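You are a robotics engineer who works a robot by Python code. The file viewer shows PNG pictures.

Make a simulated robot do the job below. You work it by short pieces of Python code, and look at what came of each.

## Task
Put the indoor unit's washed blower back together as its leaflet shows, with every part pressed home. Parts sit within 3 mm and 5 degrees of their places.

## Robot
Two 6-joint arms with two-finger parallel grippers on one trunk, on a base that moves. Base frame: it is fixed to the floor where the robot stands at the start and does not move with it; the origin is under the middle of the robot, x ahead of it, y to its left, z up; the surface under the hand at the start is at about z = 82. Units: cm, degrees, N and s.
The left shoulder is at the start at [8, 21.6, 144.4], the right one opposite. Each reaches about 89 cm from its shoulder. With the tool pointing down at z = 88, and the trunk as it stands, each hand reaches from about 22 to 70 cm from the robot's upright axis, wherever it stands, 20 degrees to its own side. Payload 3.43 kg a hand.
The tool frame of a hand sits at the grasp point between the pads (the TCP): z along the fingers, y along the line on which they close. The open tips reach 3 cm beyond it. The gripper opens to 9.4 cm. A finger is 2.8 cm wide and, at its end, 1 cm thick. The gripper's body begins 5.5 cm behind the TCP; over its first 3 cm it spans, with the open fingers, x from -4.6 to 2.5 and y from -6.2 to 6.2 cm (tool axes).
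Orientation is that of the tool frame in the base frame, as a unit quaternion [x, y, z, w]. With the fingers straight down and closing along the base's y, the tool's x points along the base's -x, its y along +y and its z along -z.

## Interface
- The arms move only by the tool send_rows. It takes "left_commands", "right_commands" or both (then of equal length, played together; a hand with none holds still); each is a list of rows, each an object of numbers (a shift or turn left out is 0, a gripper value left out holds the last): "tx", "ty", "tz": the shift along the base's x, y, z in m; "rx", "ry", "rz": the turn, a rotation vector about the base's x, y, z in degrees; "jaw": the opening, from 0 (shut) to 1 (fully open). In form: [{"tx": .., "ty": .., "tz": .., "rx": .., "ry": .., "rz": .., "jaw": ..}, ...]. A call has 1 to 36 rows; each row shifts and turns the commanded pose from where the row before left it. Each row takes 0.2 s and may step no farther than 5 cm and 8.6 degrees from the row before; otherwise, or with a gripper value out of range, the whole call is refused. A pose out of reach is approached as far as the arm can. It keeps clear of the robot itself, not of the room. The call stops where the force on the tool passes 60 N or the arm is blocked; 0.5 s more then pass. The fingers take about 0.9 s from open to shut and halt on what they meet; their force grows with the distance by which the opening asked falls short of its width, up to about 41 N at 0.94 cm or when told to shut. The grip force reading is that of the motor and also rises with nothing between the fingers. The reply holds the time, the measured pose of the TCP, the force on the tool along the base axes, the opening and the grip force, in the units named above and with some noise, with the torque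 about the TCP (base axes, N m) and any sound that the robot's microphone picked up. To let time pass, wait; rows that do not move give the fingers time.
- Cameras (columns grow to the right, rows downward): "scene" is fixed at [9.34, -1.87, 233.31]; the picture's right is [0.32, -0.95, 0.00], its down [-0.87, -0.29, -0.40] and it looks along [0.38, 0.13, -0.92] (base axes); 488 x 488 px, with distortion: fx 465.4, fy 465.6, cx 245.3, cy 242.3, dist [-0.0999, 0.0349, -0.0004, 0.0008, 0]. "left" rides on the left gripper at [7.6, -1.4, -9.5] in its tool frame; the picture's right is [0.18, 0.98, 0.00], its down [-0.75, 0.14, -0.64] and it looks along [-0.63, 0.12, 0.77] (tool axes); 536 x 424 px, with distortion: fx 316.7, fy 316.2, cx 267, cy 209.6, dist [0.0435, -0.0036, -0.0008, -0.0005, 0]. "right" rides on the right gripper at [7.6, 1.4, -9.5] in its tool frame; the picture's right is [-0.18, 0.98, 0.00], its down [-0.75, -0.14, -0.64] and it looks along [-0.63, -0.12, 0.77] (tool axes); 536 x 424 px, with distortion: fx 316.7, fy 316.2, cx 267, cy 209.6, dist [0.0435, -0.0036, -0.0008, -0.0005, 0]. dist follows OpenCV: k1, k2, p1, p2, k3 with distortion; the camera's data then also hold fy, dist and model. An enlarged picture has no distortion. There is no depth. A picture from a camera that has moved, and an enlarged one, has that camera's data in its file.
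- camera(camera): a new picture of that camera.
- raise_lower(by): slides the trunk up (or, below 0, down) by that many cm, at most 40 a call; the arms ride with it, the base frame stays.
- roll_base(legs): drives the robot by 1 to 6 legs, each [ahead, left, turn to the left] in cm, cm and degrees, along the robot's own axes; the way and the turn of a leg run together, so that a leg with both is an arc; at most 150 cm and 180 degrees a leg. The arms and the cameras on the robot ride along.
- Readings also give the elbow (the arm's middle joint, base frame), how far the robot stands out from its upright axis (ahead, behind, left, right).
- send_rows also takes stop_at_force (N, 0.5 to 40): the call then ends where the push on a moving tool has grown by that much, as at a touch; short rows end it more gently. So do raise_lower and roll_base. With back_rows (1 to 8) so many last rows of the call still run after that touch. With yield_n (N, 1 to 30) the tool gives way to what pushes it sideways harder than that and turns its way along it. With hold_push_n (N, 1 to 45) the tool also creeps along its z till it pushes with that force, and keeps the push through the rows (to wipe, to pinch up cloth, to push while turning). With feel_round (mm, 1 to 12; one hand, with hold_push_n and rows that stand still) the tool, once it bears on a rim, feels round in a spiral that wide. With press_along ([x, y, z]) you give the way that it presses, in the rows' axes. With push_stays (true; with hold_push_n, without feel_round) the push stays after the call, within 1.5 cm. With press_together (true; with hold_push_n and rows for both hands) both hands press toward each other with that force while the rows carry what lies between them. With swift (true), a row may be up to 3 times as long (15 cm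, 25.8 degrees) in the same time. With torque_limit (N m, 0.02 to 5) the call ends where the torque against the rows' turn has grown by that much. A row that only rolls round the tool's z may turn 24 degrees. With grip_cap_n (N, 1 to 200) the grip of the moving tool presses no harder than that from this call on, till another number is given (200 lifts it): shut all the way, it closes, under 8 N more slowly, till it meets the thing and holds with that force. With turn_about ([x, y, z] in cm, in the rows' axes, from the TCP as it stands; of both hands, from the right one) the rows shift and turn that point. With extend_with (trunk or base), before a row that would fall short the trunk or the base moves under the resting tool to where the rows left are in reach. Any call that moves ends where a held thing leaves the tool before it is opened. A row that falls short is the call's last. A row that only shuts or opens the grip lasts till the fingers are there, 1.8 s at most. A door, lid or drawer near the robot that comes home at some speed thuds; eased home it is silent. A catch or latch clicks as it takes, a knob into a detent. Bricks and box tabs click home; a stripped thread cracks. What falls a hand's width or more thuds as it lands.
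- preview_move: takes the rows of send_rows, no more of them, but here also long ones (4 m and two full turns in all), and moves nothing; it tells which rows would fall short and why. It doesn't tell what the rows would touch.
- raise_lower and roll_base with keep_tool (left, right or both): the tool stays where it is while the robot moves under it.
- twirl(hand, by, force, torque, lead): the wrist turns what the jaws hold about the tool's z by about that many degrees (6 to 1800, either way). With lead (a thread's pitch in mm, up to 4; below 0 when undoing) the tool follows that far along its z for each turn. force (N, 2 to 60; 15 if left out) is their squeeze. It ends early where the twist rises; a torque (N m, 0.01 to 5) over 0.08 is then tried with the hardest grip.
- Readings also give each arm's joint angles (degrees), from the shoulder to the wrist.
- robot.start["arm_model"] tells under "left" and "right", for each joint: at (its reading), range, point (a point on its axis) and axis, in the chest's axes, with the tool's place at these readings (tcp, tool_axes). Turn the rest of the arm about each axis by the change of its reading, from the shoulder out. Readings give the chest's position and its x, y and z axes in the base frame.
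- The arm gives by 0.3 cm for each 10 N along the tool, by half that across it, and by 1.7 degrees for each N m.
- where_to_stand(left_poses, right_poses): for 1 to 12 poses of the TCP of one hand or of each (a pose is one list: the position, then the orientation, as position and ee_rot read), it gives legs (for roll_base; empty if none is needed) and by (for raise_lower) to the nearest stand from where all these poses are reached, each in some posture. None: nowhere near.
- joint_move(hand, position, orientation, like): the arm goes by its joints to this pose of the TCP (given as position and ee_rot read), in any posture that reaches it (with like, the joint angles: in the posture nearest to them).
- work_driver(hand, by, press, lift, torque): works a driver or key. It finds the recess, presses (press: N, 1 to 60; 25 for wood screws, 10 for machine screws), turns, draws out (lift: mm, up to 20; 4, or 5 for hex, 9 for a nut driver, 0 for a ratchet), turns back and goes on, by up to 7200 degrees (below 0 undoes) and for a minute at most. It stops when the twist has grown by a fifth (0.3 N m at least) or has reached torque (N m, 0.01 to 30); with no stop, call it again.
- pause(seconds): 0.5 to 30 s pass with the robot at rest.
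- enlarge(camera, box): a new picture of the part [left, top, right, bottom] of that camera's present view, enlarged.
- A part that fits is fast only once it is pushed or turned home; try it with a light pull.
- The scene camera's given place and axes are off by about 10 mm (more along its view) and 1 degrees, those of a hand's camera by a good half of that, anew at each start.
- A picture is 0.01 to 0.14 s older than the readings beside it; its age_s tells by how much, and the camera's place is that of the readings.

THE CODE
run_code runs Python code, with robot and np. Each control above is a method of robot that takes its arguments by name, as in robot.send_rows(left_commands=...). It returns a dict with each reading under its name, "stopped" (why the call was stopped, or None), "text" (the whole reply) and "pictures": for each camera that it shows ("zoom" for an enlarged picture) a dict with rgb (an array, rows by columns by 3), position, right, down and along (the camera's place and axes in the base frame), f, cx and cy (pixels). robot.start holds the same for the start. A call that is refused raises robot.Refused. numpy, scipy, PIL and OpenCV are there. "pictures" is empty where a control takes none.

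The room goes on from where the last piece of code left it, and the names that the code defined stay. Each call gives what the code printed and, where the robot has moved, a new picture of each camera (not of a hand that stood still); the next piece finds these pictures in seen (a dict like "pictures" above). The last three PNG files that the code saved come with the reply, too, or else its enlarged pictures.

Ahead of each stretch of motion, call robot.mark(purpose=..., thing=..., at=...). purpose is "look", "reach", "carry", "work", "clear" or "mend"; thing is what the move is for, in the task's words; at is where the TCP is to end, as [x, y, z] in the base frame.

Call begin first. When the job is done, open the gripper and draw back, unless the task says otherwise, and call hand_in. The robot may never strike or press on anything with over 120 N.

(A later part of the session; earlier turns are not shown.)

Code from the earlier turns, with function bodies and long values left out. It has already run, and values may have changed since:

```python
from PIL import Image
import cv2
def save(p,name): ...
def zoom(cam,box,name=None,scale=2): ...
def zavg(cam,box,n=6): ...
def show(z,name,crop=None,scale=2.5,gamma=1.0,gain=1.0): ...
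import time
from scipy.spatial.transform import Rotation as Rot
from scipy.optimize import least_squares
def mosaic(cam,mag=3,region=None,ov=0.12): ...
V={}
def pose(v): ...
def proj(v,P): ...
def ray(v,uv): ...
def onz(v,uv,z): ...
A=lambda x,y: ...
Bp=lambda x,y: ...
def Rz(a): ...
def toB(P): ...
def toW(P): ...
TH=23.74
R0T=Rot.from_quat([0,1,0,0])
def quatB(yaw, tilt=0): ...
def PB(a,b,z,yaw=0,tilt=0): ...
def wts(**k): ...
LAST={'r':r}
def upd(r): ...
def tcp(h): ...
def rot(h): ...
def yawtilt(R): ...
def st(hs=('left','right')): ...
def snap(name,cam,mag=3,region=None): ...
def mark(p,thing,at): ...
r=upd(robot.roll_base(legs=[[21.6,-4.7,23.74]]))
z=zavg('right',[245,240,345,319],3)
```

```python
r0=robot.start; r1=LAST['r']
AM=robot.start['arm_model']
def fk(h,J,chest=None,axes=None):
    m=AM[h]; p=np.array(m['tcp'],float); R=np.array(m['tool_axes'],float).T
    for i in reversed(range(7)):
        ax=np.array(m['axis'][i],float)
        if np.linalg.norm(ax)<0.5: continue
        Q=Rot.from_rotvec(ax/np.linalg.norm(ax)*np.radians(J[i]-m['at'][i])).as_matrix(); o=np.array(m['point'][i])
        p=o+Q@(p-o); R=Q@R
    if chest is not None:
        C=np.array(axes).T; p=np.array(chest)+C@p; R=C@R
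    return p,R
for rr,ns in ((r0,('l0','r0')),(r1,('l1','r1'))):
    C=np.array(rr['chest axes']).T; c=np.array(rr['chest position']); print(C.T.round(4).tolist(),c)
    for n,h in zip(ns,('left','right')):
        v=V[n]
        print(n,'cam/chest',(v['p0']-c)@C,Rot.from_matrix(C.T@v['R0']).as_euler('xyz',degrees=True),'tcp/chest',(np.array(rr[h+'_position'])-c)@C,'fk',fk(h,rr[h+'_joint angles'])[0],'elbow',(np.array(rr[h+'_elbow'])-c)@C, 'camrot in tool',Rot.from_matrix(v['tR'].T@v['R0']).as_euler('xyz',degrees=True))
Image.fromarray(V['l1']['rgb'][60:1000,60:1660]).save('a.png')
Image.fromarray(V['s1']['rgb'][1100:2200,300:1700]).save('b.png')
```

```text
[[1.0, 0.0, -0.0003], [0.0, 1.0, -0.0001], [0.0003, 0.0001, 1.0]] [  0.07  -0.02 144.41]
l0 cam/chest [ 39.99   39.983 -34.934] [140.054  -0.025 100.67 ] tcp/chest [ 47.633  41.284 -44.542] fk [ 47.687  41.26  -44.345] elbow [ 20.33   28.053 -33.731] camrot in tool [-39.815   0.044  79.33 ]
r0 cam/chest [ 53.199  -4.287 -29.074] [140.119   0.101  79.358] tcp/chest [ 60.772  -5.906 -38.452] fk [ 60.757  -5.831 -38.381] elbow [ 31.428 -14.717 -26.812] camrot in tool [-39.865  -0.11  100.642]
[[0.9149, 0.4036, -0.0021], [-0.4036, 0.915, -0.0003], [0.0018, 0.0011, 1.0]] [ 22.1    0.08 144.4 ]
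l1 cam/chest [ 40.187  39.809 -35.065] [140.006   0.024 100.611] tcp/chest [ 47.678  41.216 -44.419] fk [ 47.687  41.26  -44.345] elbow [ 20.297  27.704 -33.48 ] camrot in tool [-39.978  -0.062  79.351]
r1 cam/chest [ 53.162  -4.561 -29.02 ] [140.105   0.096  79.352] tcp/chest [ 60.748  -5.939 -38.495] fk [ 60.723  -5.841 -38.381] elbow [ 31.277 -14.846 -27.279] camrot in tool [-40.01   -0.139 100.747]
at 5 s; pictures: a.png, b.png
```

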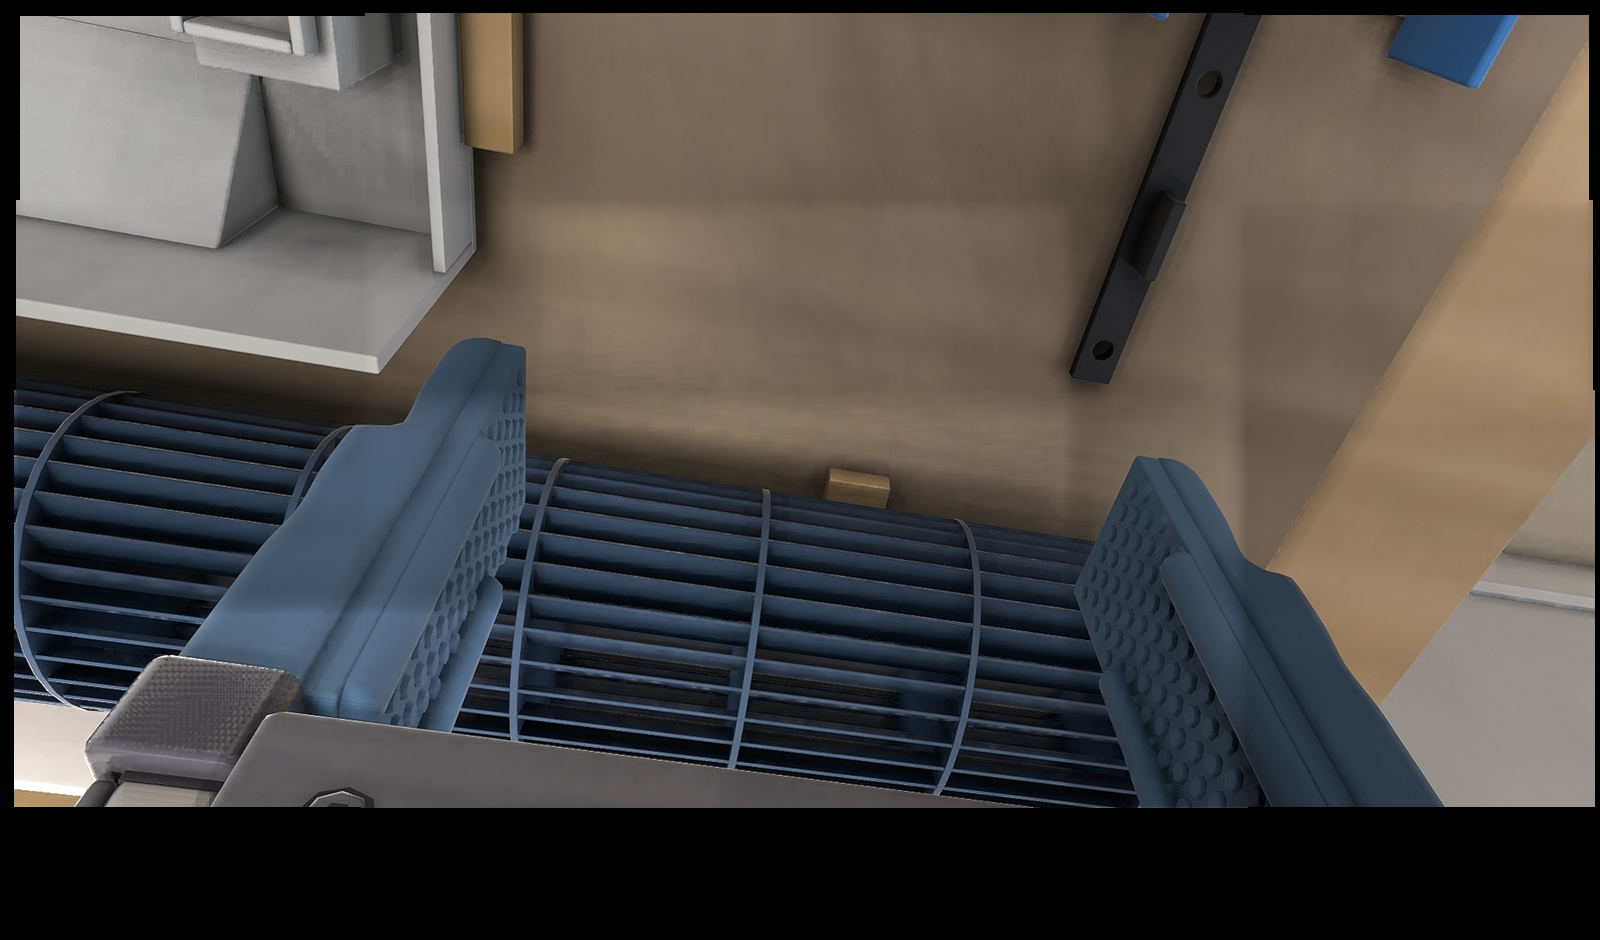

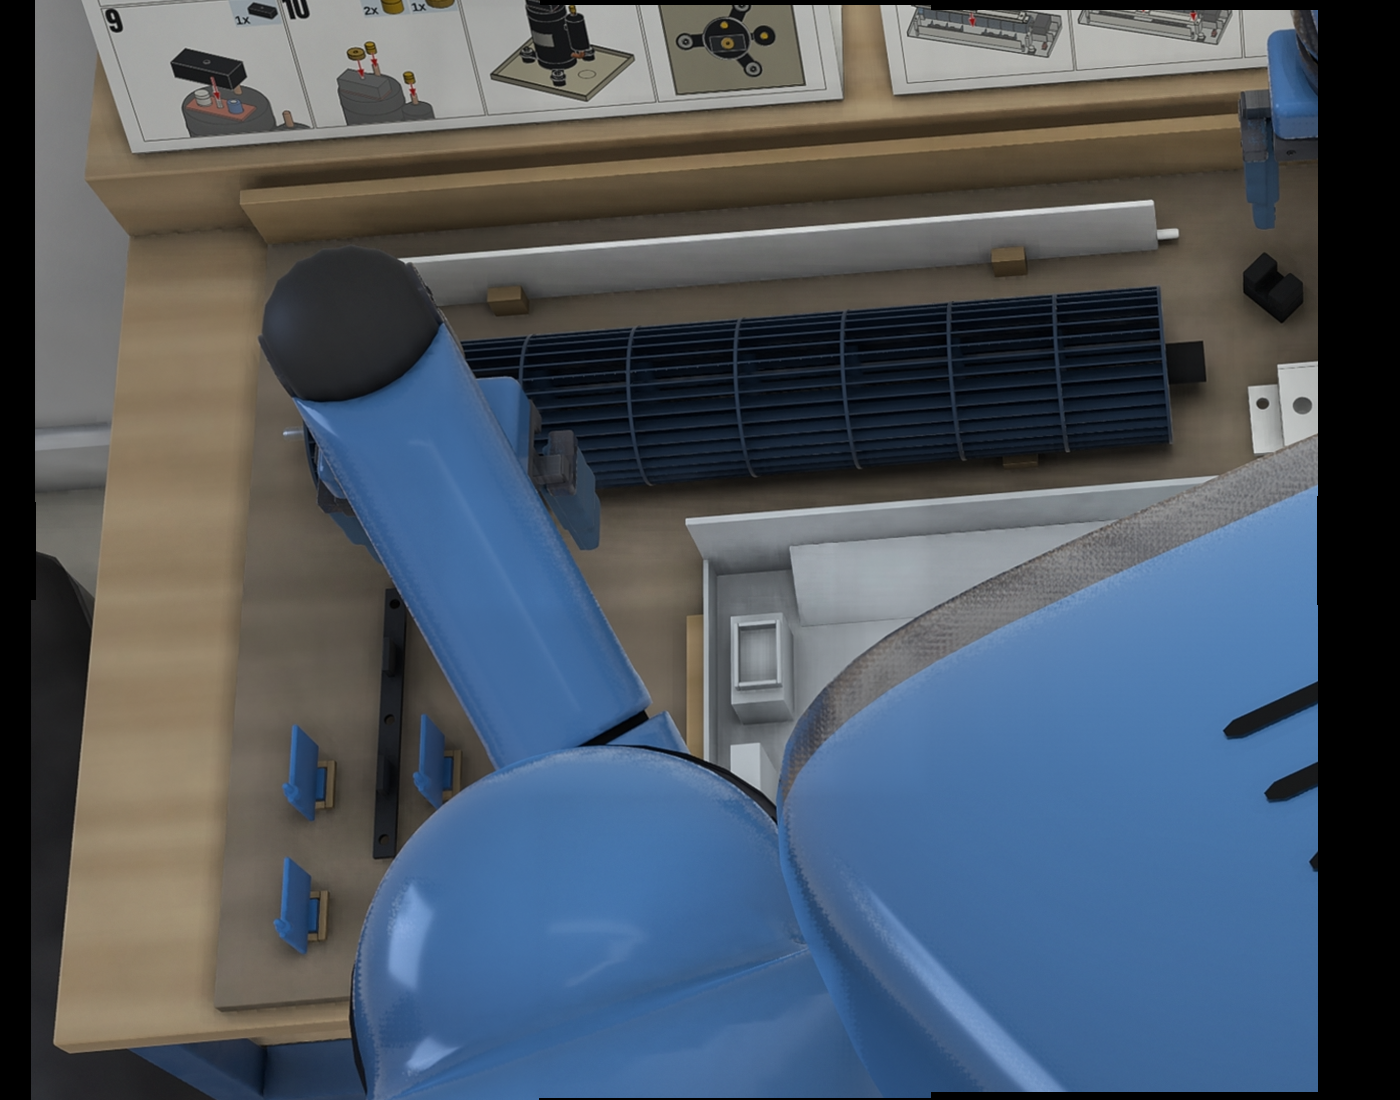

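```python
OBS={}   # (view, point) -> uv
def add(vn,d,off=(0,0),sc=1.0):
    for k,uv in d.items(): OBS[(vn,k)]=np.array([uv[0]/sc+off[0],uv[1]/sc+off[1]],float)
add('s1',dict(wallTLb=(686,519),rampTL=(790,546),rampBL=(801,625),pedBL=(731,617),pedBR=(781,614),postLBL=(731,745),postLBR=(760,743),wallBL=(718,574),stripLB=(687,616)),(300,1100))
add('s0',dict(s2=(1011,802),s3=(1137,791),l1h3=(395,604),l1h2=(390,720),l1cR=(407,588),l1cL=(386,589),flapTR=(1153,200),panLh=(1302,405),panLe=(1263,403),panLcB=(1278,365),panLeB=(1249,386),vbk3=(553,704),vbk1=(297,726)),(300,1100))
add('s0',dict(s6=(384,754),rampTR=(433,479),rampBR=(434,561),l2h1=(763,555),l2h2=(883,546),l2cF=(746,568),l2cB=(743,548),panRh=(906,341),panRcB=(918,298),swTop=(877,463),stepTop=(482,263),plugTop=(555,188),
   st1B=(159,186),st1F=(171,300),st2B=(339,172),st2F=(353,286),dispBL=(242,231),dispBR=(324,237),blkBL=(519,182),sideRF=(722,828),panMBL=(447,340),capFL=(1080,654)),(1500,1100))
add('l0',dict(wallTLb=(1129,711),rampTL=(933,643),rampBL=(906,490),pedBL=(1025,511),pedBR=(922,529),postLBL=(965,210),postLBR=(888,230),wallBL=(1070,553),stripLB=(1120,484),s2=(368,186),s3=(133,252),vbk3=(1431,261)))
add('l1',dict(wallTLb=(378,373),rampTL=(218,248),rampBL=(254,76),pedBL=(338,89),pedBR=(200,65),l1h3=(1103,350),l1h2=(1210,83),l1cR=(1070,378),l1cL=(1109,383),stripLB=(514,153),vbk1=(1475,86)),(60,60))
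add('r0',dict(s6=(987,209),rampTR=(1092,667),rampBR=(1038,551),l2h1=(646,733),l2h2=(536,795),panRh=(650,970),panRcB=(668,1001),panLh=(1634,535),swTop=(585,887),stepTop=(1121,881),plugTop=(1068,964),st1B=(1544,798),st1F=(1508,685),sideRF=(405,391),blkBL=(1106,943)))
add('r1',dict(panLh=(865,31),panLe=(946,49),panLcB=(922,133),panLeB=(976,91),stepTop=(204,422),plugTop=(148,557),st1B=(795,508),st1F=(750,307),st2B=(522,553),st2F=(437,367),dispBL=(647,450),dispBR=(504,447),flapTR=(1177,455),blkBL=(234,562),panMBL=(209,268)),(60,60))
NOM={}
for h,sg in (('left',-1),('right',1)):
    NOM[h]=(Rot.from_euler('xyz',[-39.9,0,90+sg*10.68],degrees=True).as_matrix(),np.array([7.6,1.42*sg,-9.48]))
def tool_prior(v):
    Rn,pn=NOM[v['cam']]
    Ra=Rot.from_matrix(v['R0']@Rn.T); Rb=Rot.from_matrix(v['tR'])
    R=(Ra*Rot.from_rotvec(0.25*(Ra.inv()*Rb).as_rotvec())).as_matrix()
    p=0.8*v['tp']+0.2*(v['p0']-R@pn)
    return R,p
CAL={'left':np.zeros(6),'right':np.zeros(6),'scene':np.zeros(6)}
PTS={}; DV={}
def dR(x): return Rot.from_rotvec(np.radians(x)).as_matrix()
def setpose(v,cal=None,dv=None):
    c=CAL[v['cam']] if cal is None else cal
    if v['cam']=='scene':
        v['R']=dR(c[3:])@v['R0']; v['p']=v['p0']+c[:3]; return
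    if 'pri' not in v: v['pri']=tool_prior(v)
    d=DV.get(v['name'],np.zeros(6)) if dv is None else dv
    R,p=v['pri']; R=dR(d[3:])@R; p=p+d[:3]
    Rn,pn=NOM[v['cam']]
    v['TR'],v['Tp']=R,p
    v['Rc'],v['pc']=dR(c[3:])@Rn,pn+c[:3]
    v['R']=R@v['Rc']; v['p']=p+R@v['pc']
def tri(obs):
    A=np.zeros((3,3)); b=np.zeros(3)
    for v,uv in obs:
        p,d=ray(v,uv); M=np.eye(3)-np.outer(d,d); A+=M; b+=M@p
    return np.linalg.solve(A,b)
FING={}  # (view)-> dict of finger tip corners
def BA(verbose=True,extra=None,thr=3):
    from collections import Counter
    cnt=Counter(k for (_,k) in OBS); names=sorted(k for k in cnt if cnt[k]>1)
    vs=sorted({vn for (vn,k) in OBS if cnt[k]>1}|set(FING)); hv=[n for n in vs if V[n]['cam']!='scene']
    for n in vs: setpose(V[n])
    for k in names:
        if k not in PTS: PTS[k]=tri([(V[vn],uv) for (vn,kk),uv in OBS.items() if kk==k])
    ni={k:i for i,k in enumerate(names)}
    by={n:[(k,uv) for (vn,k),uv in OBS.items() if vn==n and k in ni] for n in vs}
    idx={n:np.array([ni[k] for k,_ in by[n]],int) for n in vs}; uvs={n:np.array([uv for _,uv in by[n]]).reshape(-1,2) for n in vs}
    x0=np.concatenate([CAL['left'],CAL['right'],CAL['scene'],FP]+[DV.get(n,np.zeros(6)) for n in hv]+[PTS[k] for k in names])
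    o=18+len(FP)
    def res(x,rob=True):
        cal={'left':x[:6],'right':x[6:12],'scene':x[12:18]}; fp=x[18:o]
        P=x[o+6*len(hv):].reshape(-1,3); out=[]
        for n in vs:
            v=V[n]; setpose(v,cal[v['cam']],x[o+6*hv.index(n):o+6*hv.index(n)+6] if n in hv else None)
            if len(idx[n]):
                e=(proj(v,P[idx[n]])-uvs[n])/(0.8 if v['cam']=='scene' else 1.3*v['mag']/3)
                if rob:
                    m=np.linalg.norm(e,axis=1,keepdims=True)+1e-9; e=e*np.sqrt(np.log1p((m/2)**2))*2/m
                out.append(e.ravel())
            for (sx,sy),uv in FING.get(n,{}).items():
                q=np.array([sx*fp[0],sy*(v['w']/2+fp[1]),fp[2]])
                out.append((proj(v,v['Tp']+v['TR']@q)-uv)/(2*v['mag']/3))
        out+= [x[:3]/0.8,x[3:6]/0.8,x[6:9]/0.8,x[9:12]/0.8,x[12:15]/1.5,x[15:18]/1.2,(fp-[1.1,0,3.0])/[0.5,0.1,0.1]]
        out.append((x[o:o+6*len(hv)].reshape(-1,6)/[.05,.05,.05,.05,.05,.05]).ravel())
        if extra: out.append(np.ravel(extra({k:toB(P[i]) for k,i in ni.items()})))
        return np.concatenate(out)
    s=least_squares(res,x0,method='lm',x_scale='jac'); x=s.x
    cov=np.linalg.inv(s.jac.T@s.jac); sd=np.sqrt(np.diag(cov))
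    for i,h in enumerate(('left','right','scene')):
        CAL[h]=x[6*i:6*i+6].copy(); print(h,CAL[h],'+-',sd[6*i:6*i+6].round(2))
    FP[:]=x[18:o]; print('finger',FP,'cost',s.cost,len(s.fun)-len(x))
    for i,n in enumerate(hv):
        DV[n]=x[o+6*i:o+6*i+6].copy()
        if verbose: print(n,DV[n])
    for k,i in ni.items(): PTS[k]=x[o+6*len(hv)+3*i:o+6*len(hv)+3*i+3].copy()
    for v in V.values(): setpose(v)
    for n in vs:
        for k,uv in by[n]:
            e=proj(V[n],PTS[k])-uv
            if np.linalg.norm(e)>thr*(V[n]['mag']/3 if V[n]['cam']!='scene' else 0.7): print('  res',n,k,e.round(1))
        for (sx,sy),uv in FING.get(n,{}).items():
            v=V[n]; e=proj(v,v['Tp']+v['TR']@np.array([sx*FP[0],sy*(v['w']/2+FP[1]),FP[2]]))-uv
            if verbose: print('  fing',n,sx,sy,e.round(1))
    return names
FP=np.array([1.1,0,3.0])
FING['l0']={(1,-1):np.array([584,407.]),(-1,-1):np.array([585,567.]),(1,1):np.array([1198,517.]),(-1,1):np.array([1135,650.])}
FING['r0']={(1,-1):np.array([456,569.]),(-1,-1):np.array([528,705.]),(1,1):np.array([1116,461.]),(-1,1):np.array([1117,628.])}
t=time.time(); names=BA(); print(time.time()-t)
for k in names: print(k,toB(PTS[k]))
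```

```text
left [ 0.089 -0.547 -0.703 -0.223  0.12  -0.401] +- [0.16 0.1  0.22 0.3  0.28 0.15]
right [ 0.237  0.912  0.771 -0.306 -0.456 -0.557] +- [0.14 0.08 0.21 0.22 0.26 0.12]
scene [ 0.78  -1.049 -0.536  0.452  0.041  0.841] +- [0.66 0.7  0.38 0.24 0.25 0.12]
finger [1.37  0.039 2.997] cost 40.83814549278537 81
l0 [ 0.005  0.025 -0.006 -0.001  0.     0.021]
l1 [-0.015 -0.024  0.001 -0.004  0.001 -0.005]
r0 [-0.015  0.008  0.019  0.017 -0.009 -0.031]
r1 [ 0.023 -0.007 -0.014 -0.005  0.002  0.014]
  fing l0 1 -1 [ 1.4 -0. ]
  fing l0 -1 -1 [-1.3 -1.7]
  fing l0 1 1 [ 0.5 -0.2]
  fing l0 -1 1 [-1.4  2.5]
  res l1 rampBL [  3.9 -15.2]
  res r0 st1F [-1.4  4.1]
  fing r0 1 -1 [-1.2  0.1]
  fing r0 -1 -1 [1.8 3. ]
  fing r0 1 1 [-0.  1.]
  fing r0 -1 1 [-0.2 -4.4]
  res s0 plugTop [0.8 2.2]
  res s1 pedBR [ 1.8 -1.5]
5.755817651748657
blkBL [ 90.82  -37.748  84.46 ]
dispBL [ 88.956 -20.654  84.258]
dispBR [ 87.799 -25.473  84.72 ]
flapTR [89.787 -3.427 88.686]
l1cL [70.803 42.186 83.129]
l1cR [71.119 41.219 82.43 ]
l1h2 [62.748 41.45  83.24 ]
l1h3 [69.904 41.665 82.965]
l2h1 [ 65.896 -48.623  83.378]
l2h2 [ 65.901 -55.581  83.458]
panLcB [ 80.194 -10.075  85.196]
panLe [78.568 -9.068 83.548]
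panLeB [79.768 -8.301 83.518]
panLh [ 77.502 -11.311  85.157]
panMBL [ 80.185 -31.917  85.05 ]
panRcB [ 80.706 -60.     85.319]
panRh [ 77.932 -58.766  85.313]
pedBL [66.09  21.572 86.903]
pedBR [66.187 18.706 86.736]
plugTop [ 89.268 -39.545  85.919]
postLBL [57.498 20.938 89.892]
postLBR [57.555 19.402 89.75 ]
rampBL [66.793 18.275 83.123]
rampBR [ 66.533 -29.521  84.457]
rampTL [70.191 18.305 86.696]
rampTR [ 70.492 -29.7    87.108]
s2 [55.25   6.607 83.368]
s3 [55.346 -0.402 83.224]
s6 [ 55.387 -25.419  83.967]
sideRF [ 49.251 -42.998  85.897]
st1B [ 92.65  -15.941  83.805]
st1F [ 84.92  -16.025  83.36 ]
st2B [ 92.896 -27.009  83.614]
st2F [ 84.9   -26.985  83.76 ]
stepTop [ 84.655 -34.497  85.754]
stripLB [67.45  24.652 84.104]
swTop [ 69.751 -55.176  86.605]
vbk1 [61.313 45.248 87.377]
vbk3 [61.518 31.236 87.325]
wallBL [70.395 23.127 82.896]
wallTLb [70.492 23.331 90.848]
at 5 s; pictures: none, as the robot has not moved
```

```python
from PIL import ImageDraw,ImageFont
try: FONT=ImageFont.truetype('DejaVuSans.ttf',15)
except Exception:
    try: FONT=ImageFont.load_default(size=15)
    except Exception: FONT=ImageFont.load_default()
z=zavg('right',[155,245,255,324],4); a=z['rgb'][::-1,::-1].astype(np.float32)
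src=np.float32([[164,349],[1188,228],[1184,581],[189,711]])/2.4-0.3
S=24; dst=np.float32([[0,0],[66.5,0],[66.5,21.4],[0,21.4]])*S+30
w=cv2.warpPerspective(a,cv2.getPerspectiveTransform(src,dst),(int(66.5*S+60),int(21.4*S+60)),flags=cv2.INTER_CUBIC)
im=Image.fromarray(np.clip(w*1.3,0,255).astype(np.uint8)); d=ImageDraw.Draw(im)
for b in range(-42,24,2):
    x=30+(23.4-b)*S; d.line([x,15,x,28],fill='red'); d.text((x-8,0),str(b),fill='red',font=FONT)
for aa in range(50,71,2):
    y=30+(70.6-aa)*S; d.line([18,y,28,y],fill='red'); d.text((0,y-8),str(aa),fill='red',font=FONT); d.line([im.width-30,y,im.width-20,y],fill='red')
im.save('a.png')
def crop(vn,box,name,sc=None,gamma=0.8,auto=True,ret=False):
    v=V[vn]; a=v['rgb'][box[1]:box[3],box[0]:box[2]].astype(float)
    if auto:
        lo,hi=np.percentile(a[a.sum(2)>0],[0.2,99.8]); a=(a-lo*0.8)/(hi-lo*0.8)*250
    a=255*(np.clip(a,0,255)/255)**gamma
    if sc is None: sc=max(1,int(1400/max(a.shape[:2])))
    im=Image.fromarray(a.astype(np.uint8)).resize((int(a.shape[1]*sc),int(a.shape[0]*sc)),Image.BICUBIC)
    if ret: return im
    im.save(name); print(name,vn,'off',box[:2],'sc',sc)
crop('r0',[560,400,1160,900],'b.png',2.5,gamma=1)
```

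```text
b.png r0 off [560, 400] sc 2.5
at 5 s; pictures: a.png, b.png
```

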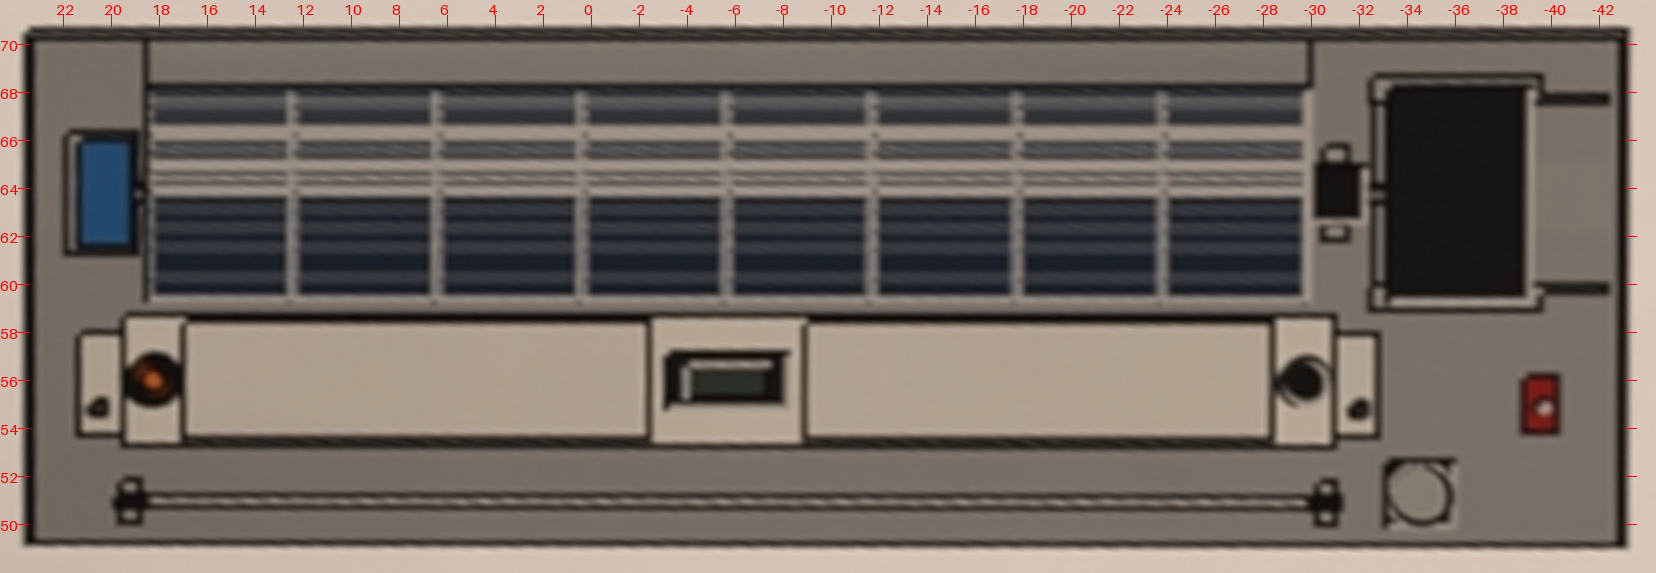

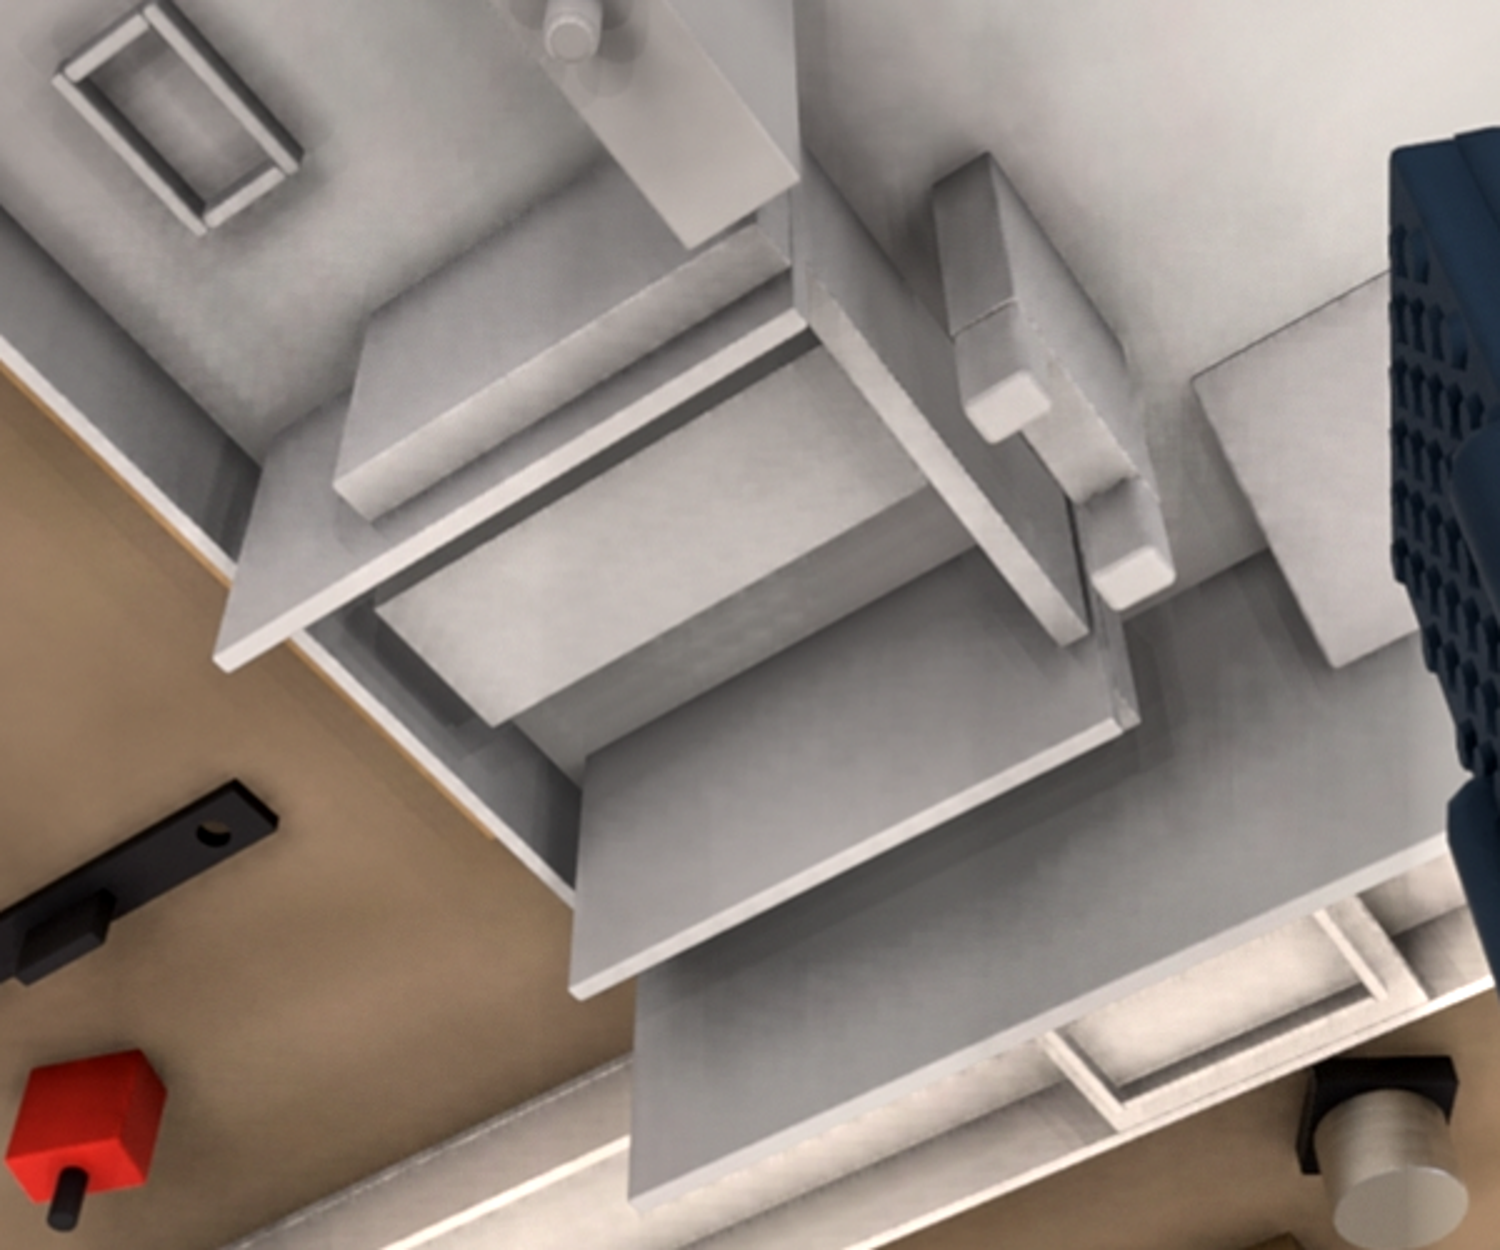

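```python
def side(ims,name):
    W=sum(i.width for i in ims)+5*(len(ims)-1); H=max(i.height for i in ims); o=Image.new('RGB',(W,H)); x=0
    for i in ims: o.paste(i,(x,0)); x+=i.width+5
    o.save(name)
snap('r1z','right',6,[270,65,355,135])
for v in V.values(): setpose(v)
DV['r1z']=DV['r1']; setpose(V['r1z'])
print(proj(V['r1z'],toW([86,-10.2,84])))
side([crop('s0',[1525,1335,1625,1435],None,7,gamma=0.45,ret=True),crop('r1z',[1810,570,2160,920],None,2,gamma=0.45,ret=True)],'a.png')
```

```text
r1z cam in tool [ 7.601  1.402 -9.459]
[1980.901  752.133]
at 5 s; pictures: a.png
```

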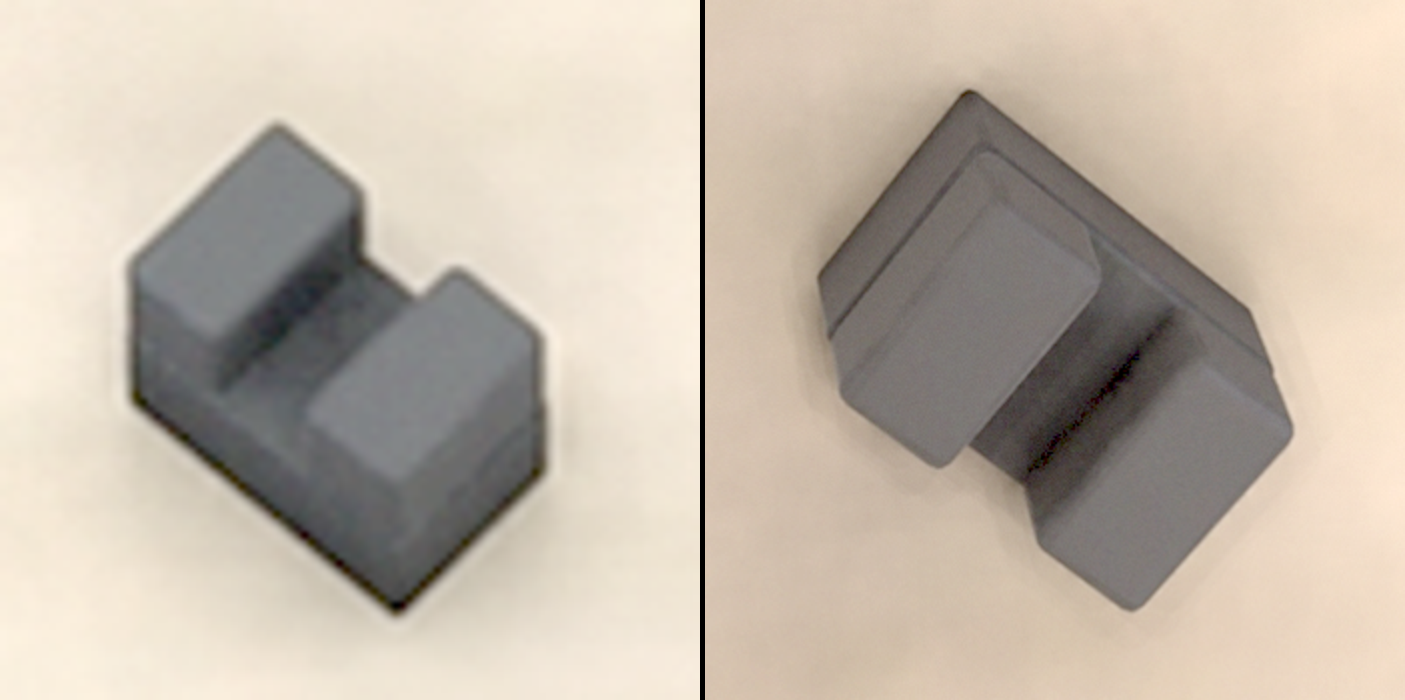

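```python
def add(vn,d,off=(0,0),sc=1.0,x0=0):
    for k,uv in d.items(): OBS[(vn,k)]=np.array([(uv[0]-x0+.5)/sc-.5+off[0],(uv[1]+.5)/sc-.5+off[1]],float)
def addz(vn,vz,d,off=(0,0),sc=1.0,x0=0):
    a,b=V[vn],V[vz]
    for k,uv in d.items():
        u=np.array([(uv[0]-x0+.5)/sc-.5+off[0],(uv[1]+.5)/sc-.5+off[1]],float)
        OBS[(vn,k)]=(u-[b['cx'],b['cy']])*a['f']/b['f']+[a['cx'],a['cy']]
add('s0',dict(beBN=(398,614),beBR=(547,472),beBL=(131,403),beTF=(278,121),beTL=(128,264),beTR=(545,335)),(1525,1335),7)
addz('r1','r1z',dict(beBN=(970,89),beBR=(817,278),beBL=(1250,310),beTF=(1132,613),beTL=(1296,432),beTR=(839,395)),(1810,570),2,705)
del OBS[('l1','rampBL')]
names=BA(False)
for k in names:
    if k.startswith('be'): print(k,toB(PTS[k]))
def RB(yaw,ty=0,tx=0):
    # ty>0: fingers point away from the robot; tx>0: fingers point to the left
    return Rot.from_euler('z',TH,degrees=True)*Rot.from_euler('x',tx,degrees=True)*Rot.from_euler('y',-ty,degrees=True)*Rot.from_euler('z',yaw,degrees=True)*R0T
CUR={}
def cur(h):
    """best guess of the tool's pose: position (bench frame) and rotation"""
    if h in CUR: return CUR[h]
    return toB(tcp(h)),rot(h)
def path(h,wps,n=None,vmax=4.0,wmax=7.5,rnd=3.0,start=None):
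    """wps: list of dict(p=,yaw=,ty=,tx=,jaw=cm). Smooth rows from the present pose."""
    p0,R0=cur(h) if start is None else start
    y0,ty0,tx0=yawtilt(R0); j0=JAW[h]
    if h in YAWREF: y0+=360*round((YAWREF[h]-y0)/360)
    K=[np.array([*p0,y0,ty0,tx0,j0])]
    for w in wps:
        k=K[-1].copy()
        if 'p' in w: k[:3]=w['p']
        if 'd' in w: k[:3]+=w['d']
        for i,nm in enumerate(('yaw','ty','tx','jaw')):
            if nm in w: k[3+i]=w[nm]
        K.append(k)
    K=np.array(K)
    sc=np.array([1,1,1,vmax/wmax,vmax/wmax,vmax/wmax])
    dK=np.diff(K,axis=0); L=np.maximum(np.maximum(np.linalg.norm(dK[:,:3],axis=1),np.linalg.norm(dK[:,3:6],axis=1)*vmax/wmax),1e-4)
    S=np.r_[0,np.cumsum(L)]; tot=S[-1]
    def at(s):
        q=np.array([np.interp(s,S,K[:,i]) for i in range(7)])
        for i in range(1,len(K)-1):
            r_=min(wps[i-1].get('r',rnd),L[i-1]*0.5,L[i]*0.5)
            if r_>0 and abs(s-S[i])<r_:
                u=(s-S[i]+r_)/(2*r_); a=K[i]-dK[i-1]/L[i-1]*r_; b=K[i]+dK[i]/L[i]*r_
                q=(1-u)**2*a+2*u*(1-u)*K[i]+u*u*b
        return q
    def prof(n):
        m=max(1,min(4,n//3)); i=np.arange(n); w=np.minimum(1,np.minimum((i+1)/(m+1),(n-i)/(m+1))); return w/w.sum()
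    if n is None:
        n=2 if tot>0.3 else 1
        while prof(n).max()*tot>vmax or (n<6 and tot/n>0.45*n*vmax/4): n+=1
    ss=np.r_[0,np.cumsum(prof(n))]*tot
    Q=[at(s) for s in ss]; rows=[]
    Rs=[RB(*q[3:6]) for q in Q]; Rs[0]=R0
    for i in range(n):
        d=toW(Q[i+1][:3]-Q[i][:3])/100; w=(Rs[i+1]*Rs[i].inv()).as_rotvec(degrees=True)
        row=dict(tx=float(d[0]),ty=float(d[1]),tz=float(d[2]),rx=float(w[0]),ry=float(w[1]),rz=float(w[2]))
        if abs(K[-1,6]-K[0,6])>1e-6 or np.ptp(K[:,6])>1e-6: row['jaw']=float(np.clip(Q[i+1][6]/9.4,0,1))
        rows.append(row)
    return rows,K[-1]
JAW={'left':9.4,'right':9.4}; YAWREF={'left':0,'right':0}
def plan(left=None,right=None,n=None,**kw):
    P={h:w for h,w in (('left',left),('right',right)) if w}
    if n is None: n=max(len(path(h,w,**kw)[0]) for h,w in P.items())
    return {h:path(h,w,n,**kw) for h,w in P.items()}
def prev(pl):
    r=robot.preview_move(**{h+'_commands':v[0] for h,v in pl.items()}); print('preview',len(list(pl.values())[0][0]),'rows:',r['text']); return r
def go(pl,**kw):
    r=upd(robot.send_rows(**{h+'_commands':v[0] for h,v in pl.items()},**kw))
    for h,v in pl.items():
        JAW[h]=v[1][6]; YAWREF[h]=v[1][3]; CUR.pop(h,None)
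    st(tuple(pl)); return r
pl=plan(left=[dict(p=[85.9,-10.2,102],yaw=42,ty=0,tx=0,jaw=4.6)],right=[dict(p=[80,-57,112],yaw=0,ty=0,tx=0)])
r=prev(pl); print(r.keys())
```

```text
left [ 0.097 -0.533 -0.701 -0.175  0.089 -0.386] +- [0.16 0.1  0.22 0.3  0.28 0.15]
right [ 0.231  0.907  0.765 -0.334 -0.426 -0.55 ] +- [0.14 0.08 0.21 0.22 0.26 0.12]
scene [ 0.826 -0.952 -0.556  0.425  0.058  0.822] +- [0.66 0.68 0.38 0.24 0.25 0.11]
finger [1.37  0.039 2.997] cost 33.750746738397744 85
  res r0 st1F [-1.5  4. ]
  res s0 plugTop [0.8 2.1]
  res s1 pedBR [ 1.9 -1.6]
beBL [86.181 -8.41  83.168]
beBN [ 83.914 -10.549  83.304]
beBR [ 85.352 -11.941  82.959]
beTF [87.497 -9.808 85.639]
beTL [86.126 -8.443 85.807]
beTR [ 85.231 -11.928  85.717]
preview 16 rows: right hand would fall short: row 4, 5, 6, 7, 8, 9, 10, 11, 12, 13, 15 (row 4: joint 5 at its end (1 is at the shoulder); short by 2.9 cm and 0.0 degrees; the last pose is in reach with the trunk moved by 5.0 cm; with extend_with the robot looks for a place from which the rows are in reach)
dict_keys(['stopped', 'text', 'right hand would fall short', 'pictures'])
at 5 s; pictures: scene
```

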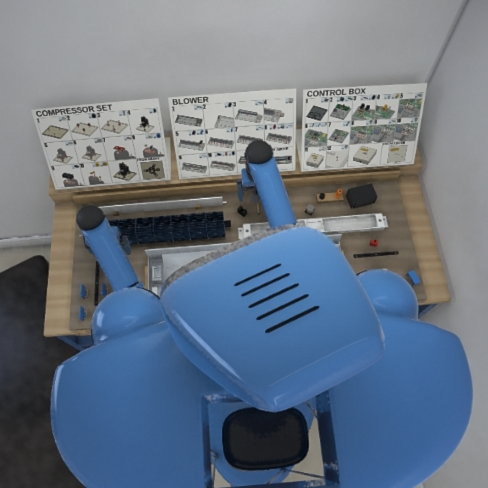

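```python
def ik(h,p,R,H=None,base=None):
    """bench position p, rotation R -> (J1,J2,J4,J5,J6,J7, reach)"""
    r=LAST['r']; c=np.array(r['chest position'],float); C=np.array(r['chest axes']).T
    if H is not None: c[2]=H
    if base is not None: c[:2]=toW([base[0],base[1],0])[:2]; C=Rz(TH+base[2])
    M=C.T@R.as_matrix(); w=C.T@(toW(p)-c)-20.5*M[:,2]-np.array([7.96,21.56*(1 if h=='left' else -1),0.02])
    psi=np.arctan2(w[1],w[0]); rr=np.hypot(w[0],w[1]); D=np.linalg.norm(w); L1,L2=36.43,31.96
    e=np.arccos(np.clip((D*D-L1*L1-L2*L2)/(2*L1*L2),-1,1))
    al=np.arctan2(rr,-w[2])-np.arctan2(L2*np.sin(e),L1+L2*np.cos(e))
    J2=np.degrees(al)-5.86; J4=np.degrees(e)+12.5; be=np.radians(J2+J4)
    f=np.array([np.sin(be)*np.cos(psi),np.sin(be)*np.sin(psi),-np.cos(be)])
    J6=-np.degrees(np.arccos(np.clip(f@M[:,2],-1,1)))
    yaw=np.degrees(np.arctan2(-M[1,0],-M[0,0]))
    return np.array([np.degrees(psi),J2,J4,J6,(yaw-np.degrees(psi)+180)%360-180,D]).round(1)
print(ik('left',*cur('left')),ik('right',*cur('right')))
pl=plan(left=[dict(p=[85.7,-10.2,102],yaw=44,ty=0,tx=0,jaw=4.6)],right=[dict(p=[86.5,-34,108],r=15),dict(p=[82.5,-56,111],yaw=0,ty=0,tx=0)])
r=prev(pl)
print(ik('left',[85.7,-10.2,102],RB(44)),ik('left',[85.7,-10.2,87.2],RB(44),131),ik('right',[82.5,-56,111],RB(0)))
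if 'short' not in r['text']:
    mark('reach','bearing block',[85.7,-10.2,102]); go(pl)
    snap('l2','left'); snap('r2','right')
    Image.fromarray(V['l2']['rgb'][60:900,60:1660]).save('a.png'); Image.fromarray(V['r2']['rgb'][60:1060,60:1660]).save('b.png')
```

```text
[  26.3   16.5   97.9 -114.4  -26.4   50.4] [  16.5   36.2   76.8 -113.1  -16.4   58. ]
preview 16 rows: every row is in reach
[-21.8  49.6  45.  -94.5  65.7  65.7] [-21.8  49.9  42.  -91.8  65.7  66.1] [ -25.3   47.7   65.  -112.6   25.3   61.4]
t 9.4 stopped None H 144.3 base [22.04, -0.65, 24.0]
  left [ 85.646 -10.411 102.06 ] yaw,tilt [43.831  0.226  0.04 ] w 4.64 g 0.0 F [-0.4  0.1 -0.1] M [0.01 0.01 0.03] J [-21.7, 49.8, 0.0, 44.8, -0.1, -94.3, 65.5]
  right [ 82.216 -55.965 111.15 ] yaw,tilt [0.026 0.    0.   ] w 9.41 g 0.0 F [ 0.3 -0.3 -0.2] M [ 0.    0.   -0.01] J [25.2, 47.5, 0.0, 65.5, 0.0, -113.1, -25.2]
  >> left joints allow a turn about the tool's z of: [230.0, -100.0]
  >> right joints allow a turn about the tool's z of: [190.0, -140.0]
l2 cam in tool [ 7.491 -1.428 -9.502]
r2 cam in tool [ 7.482  1.47  -9.36 ]
at 9 s; pictures: scene, right, left, a.png, b.png
```

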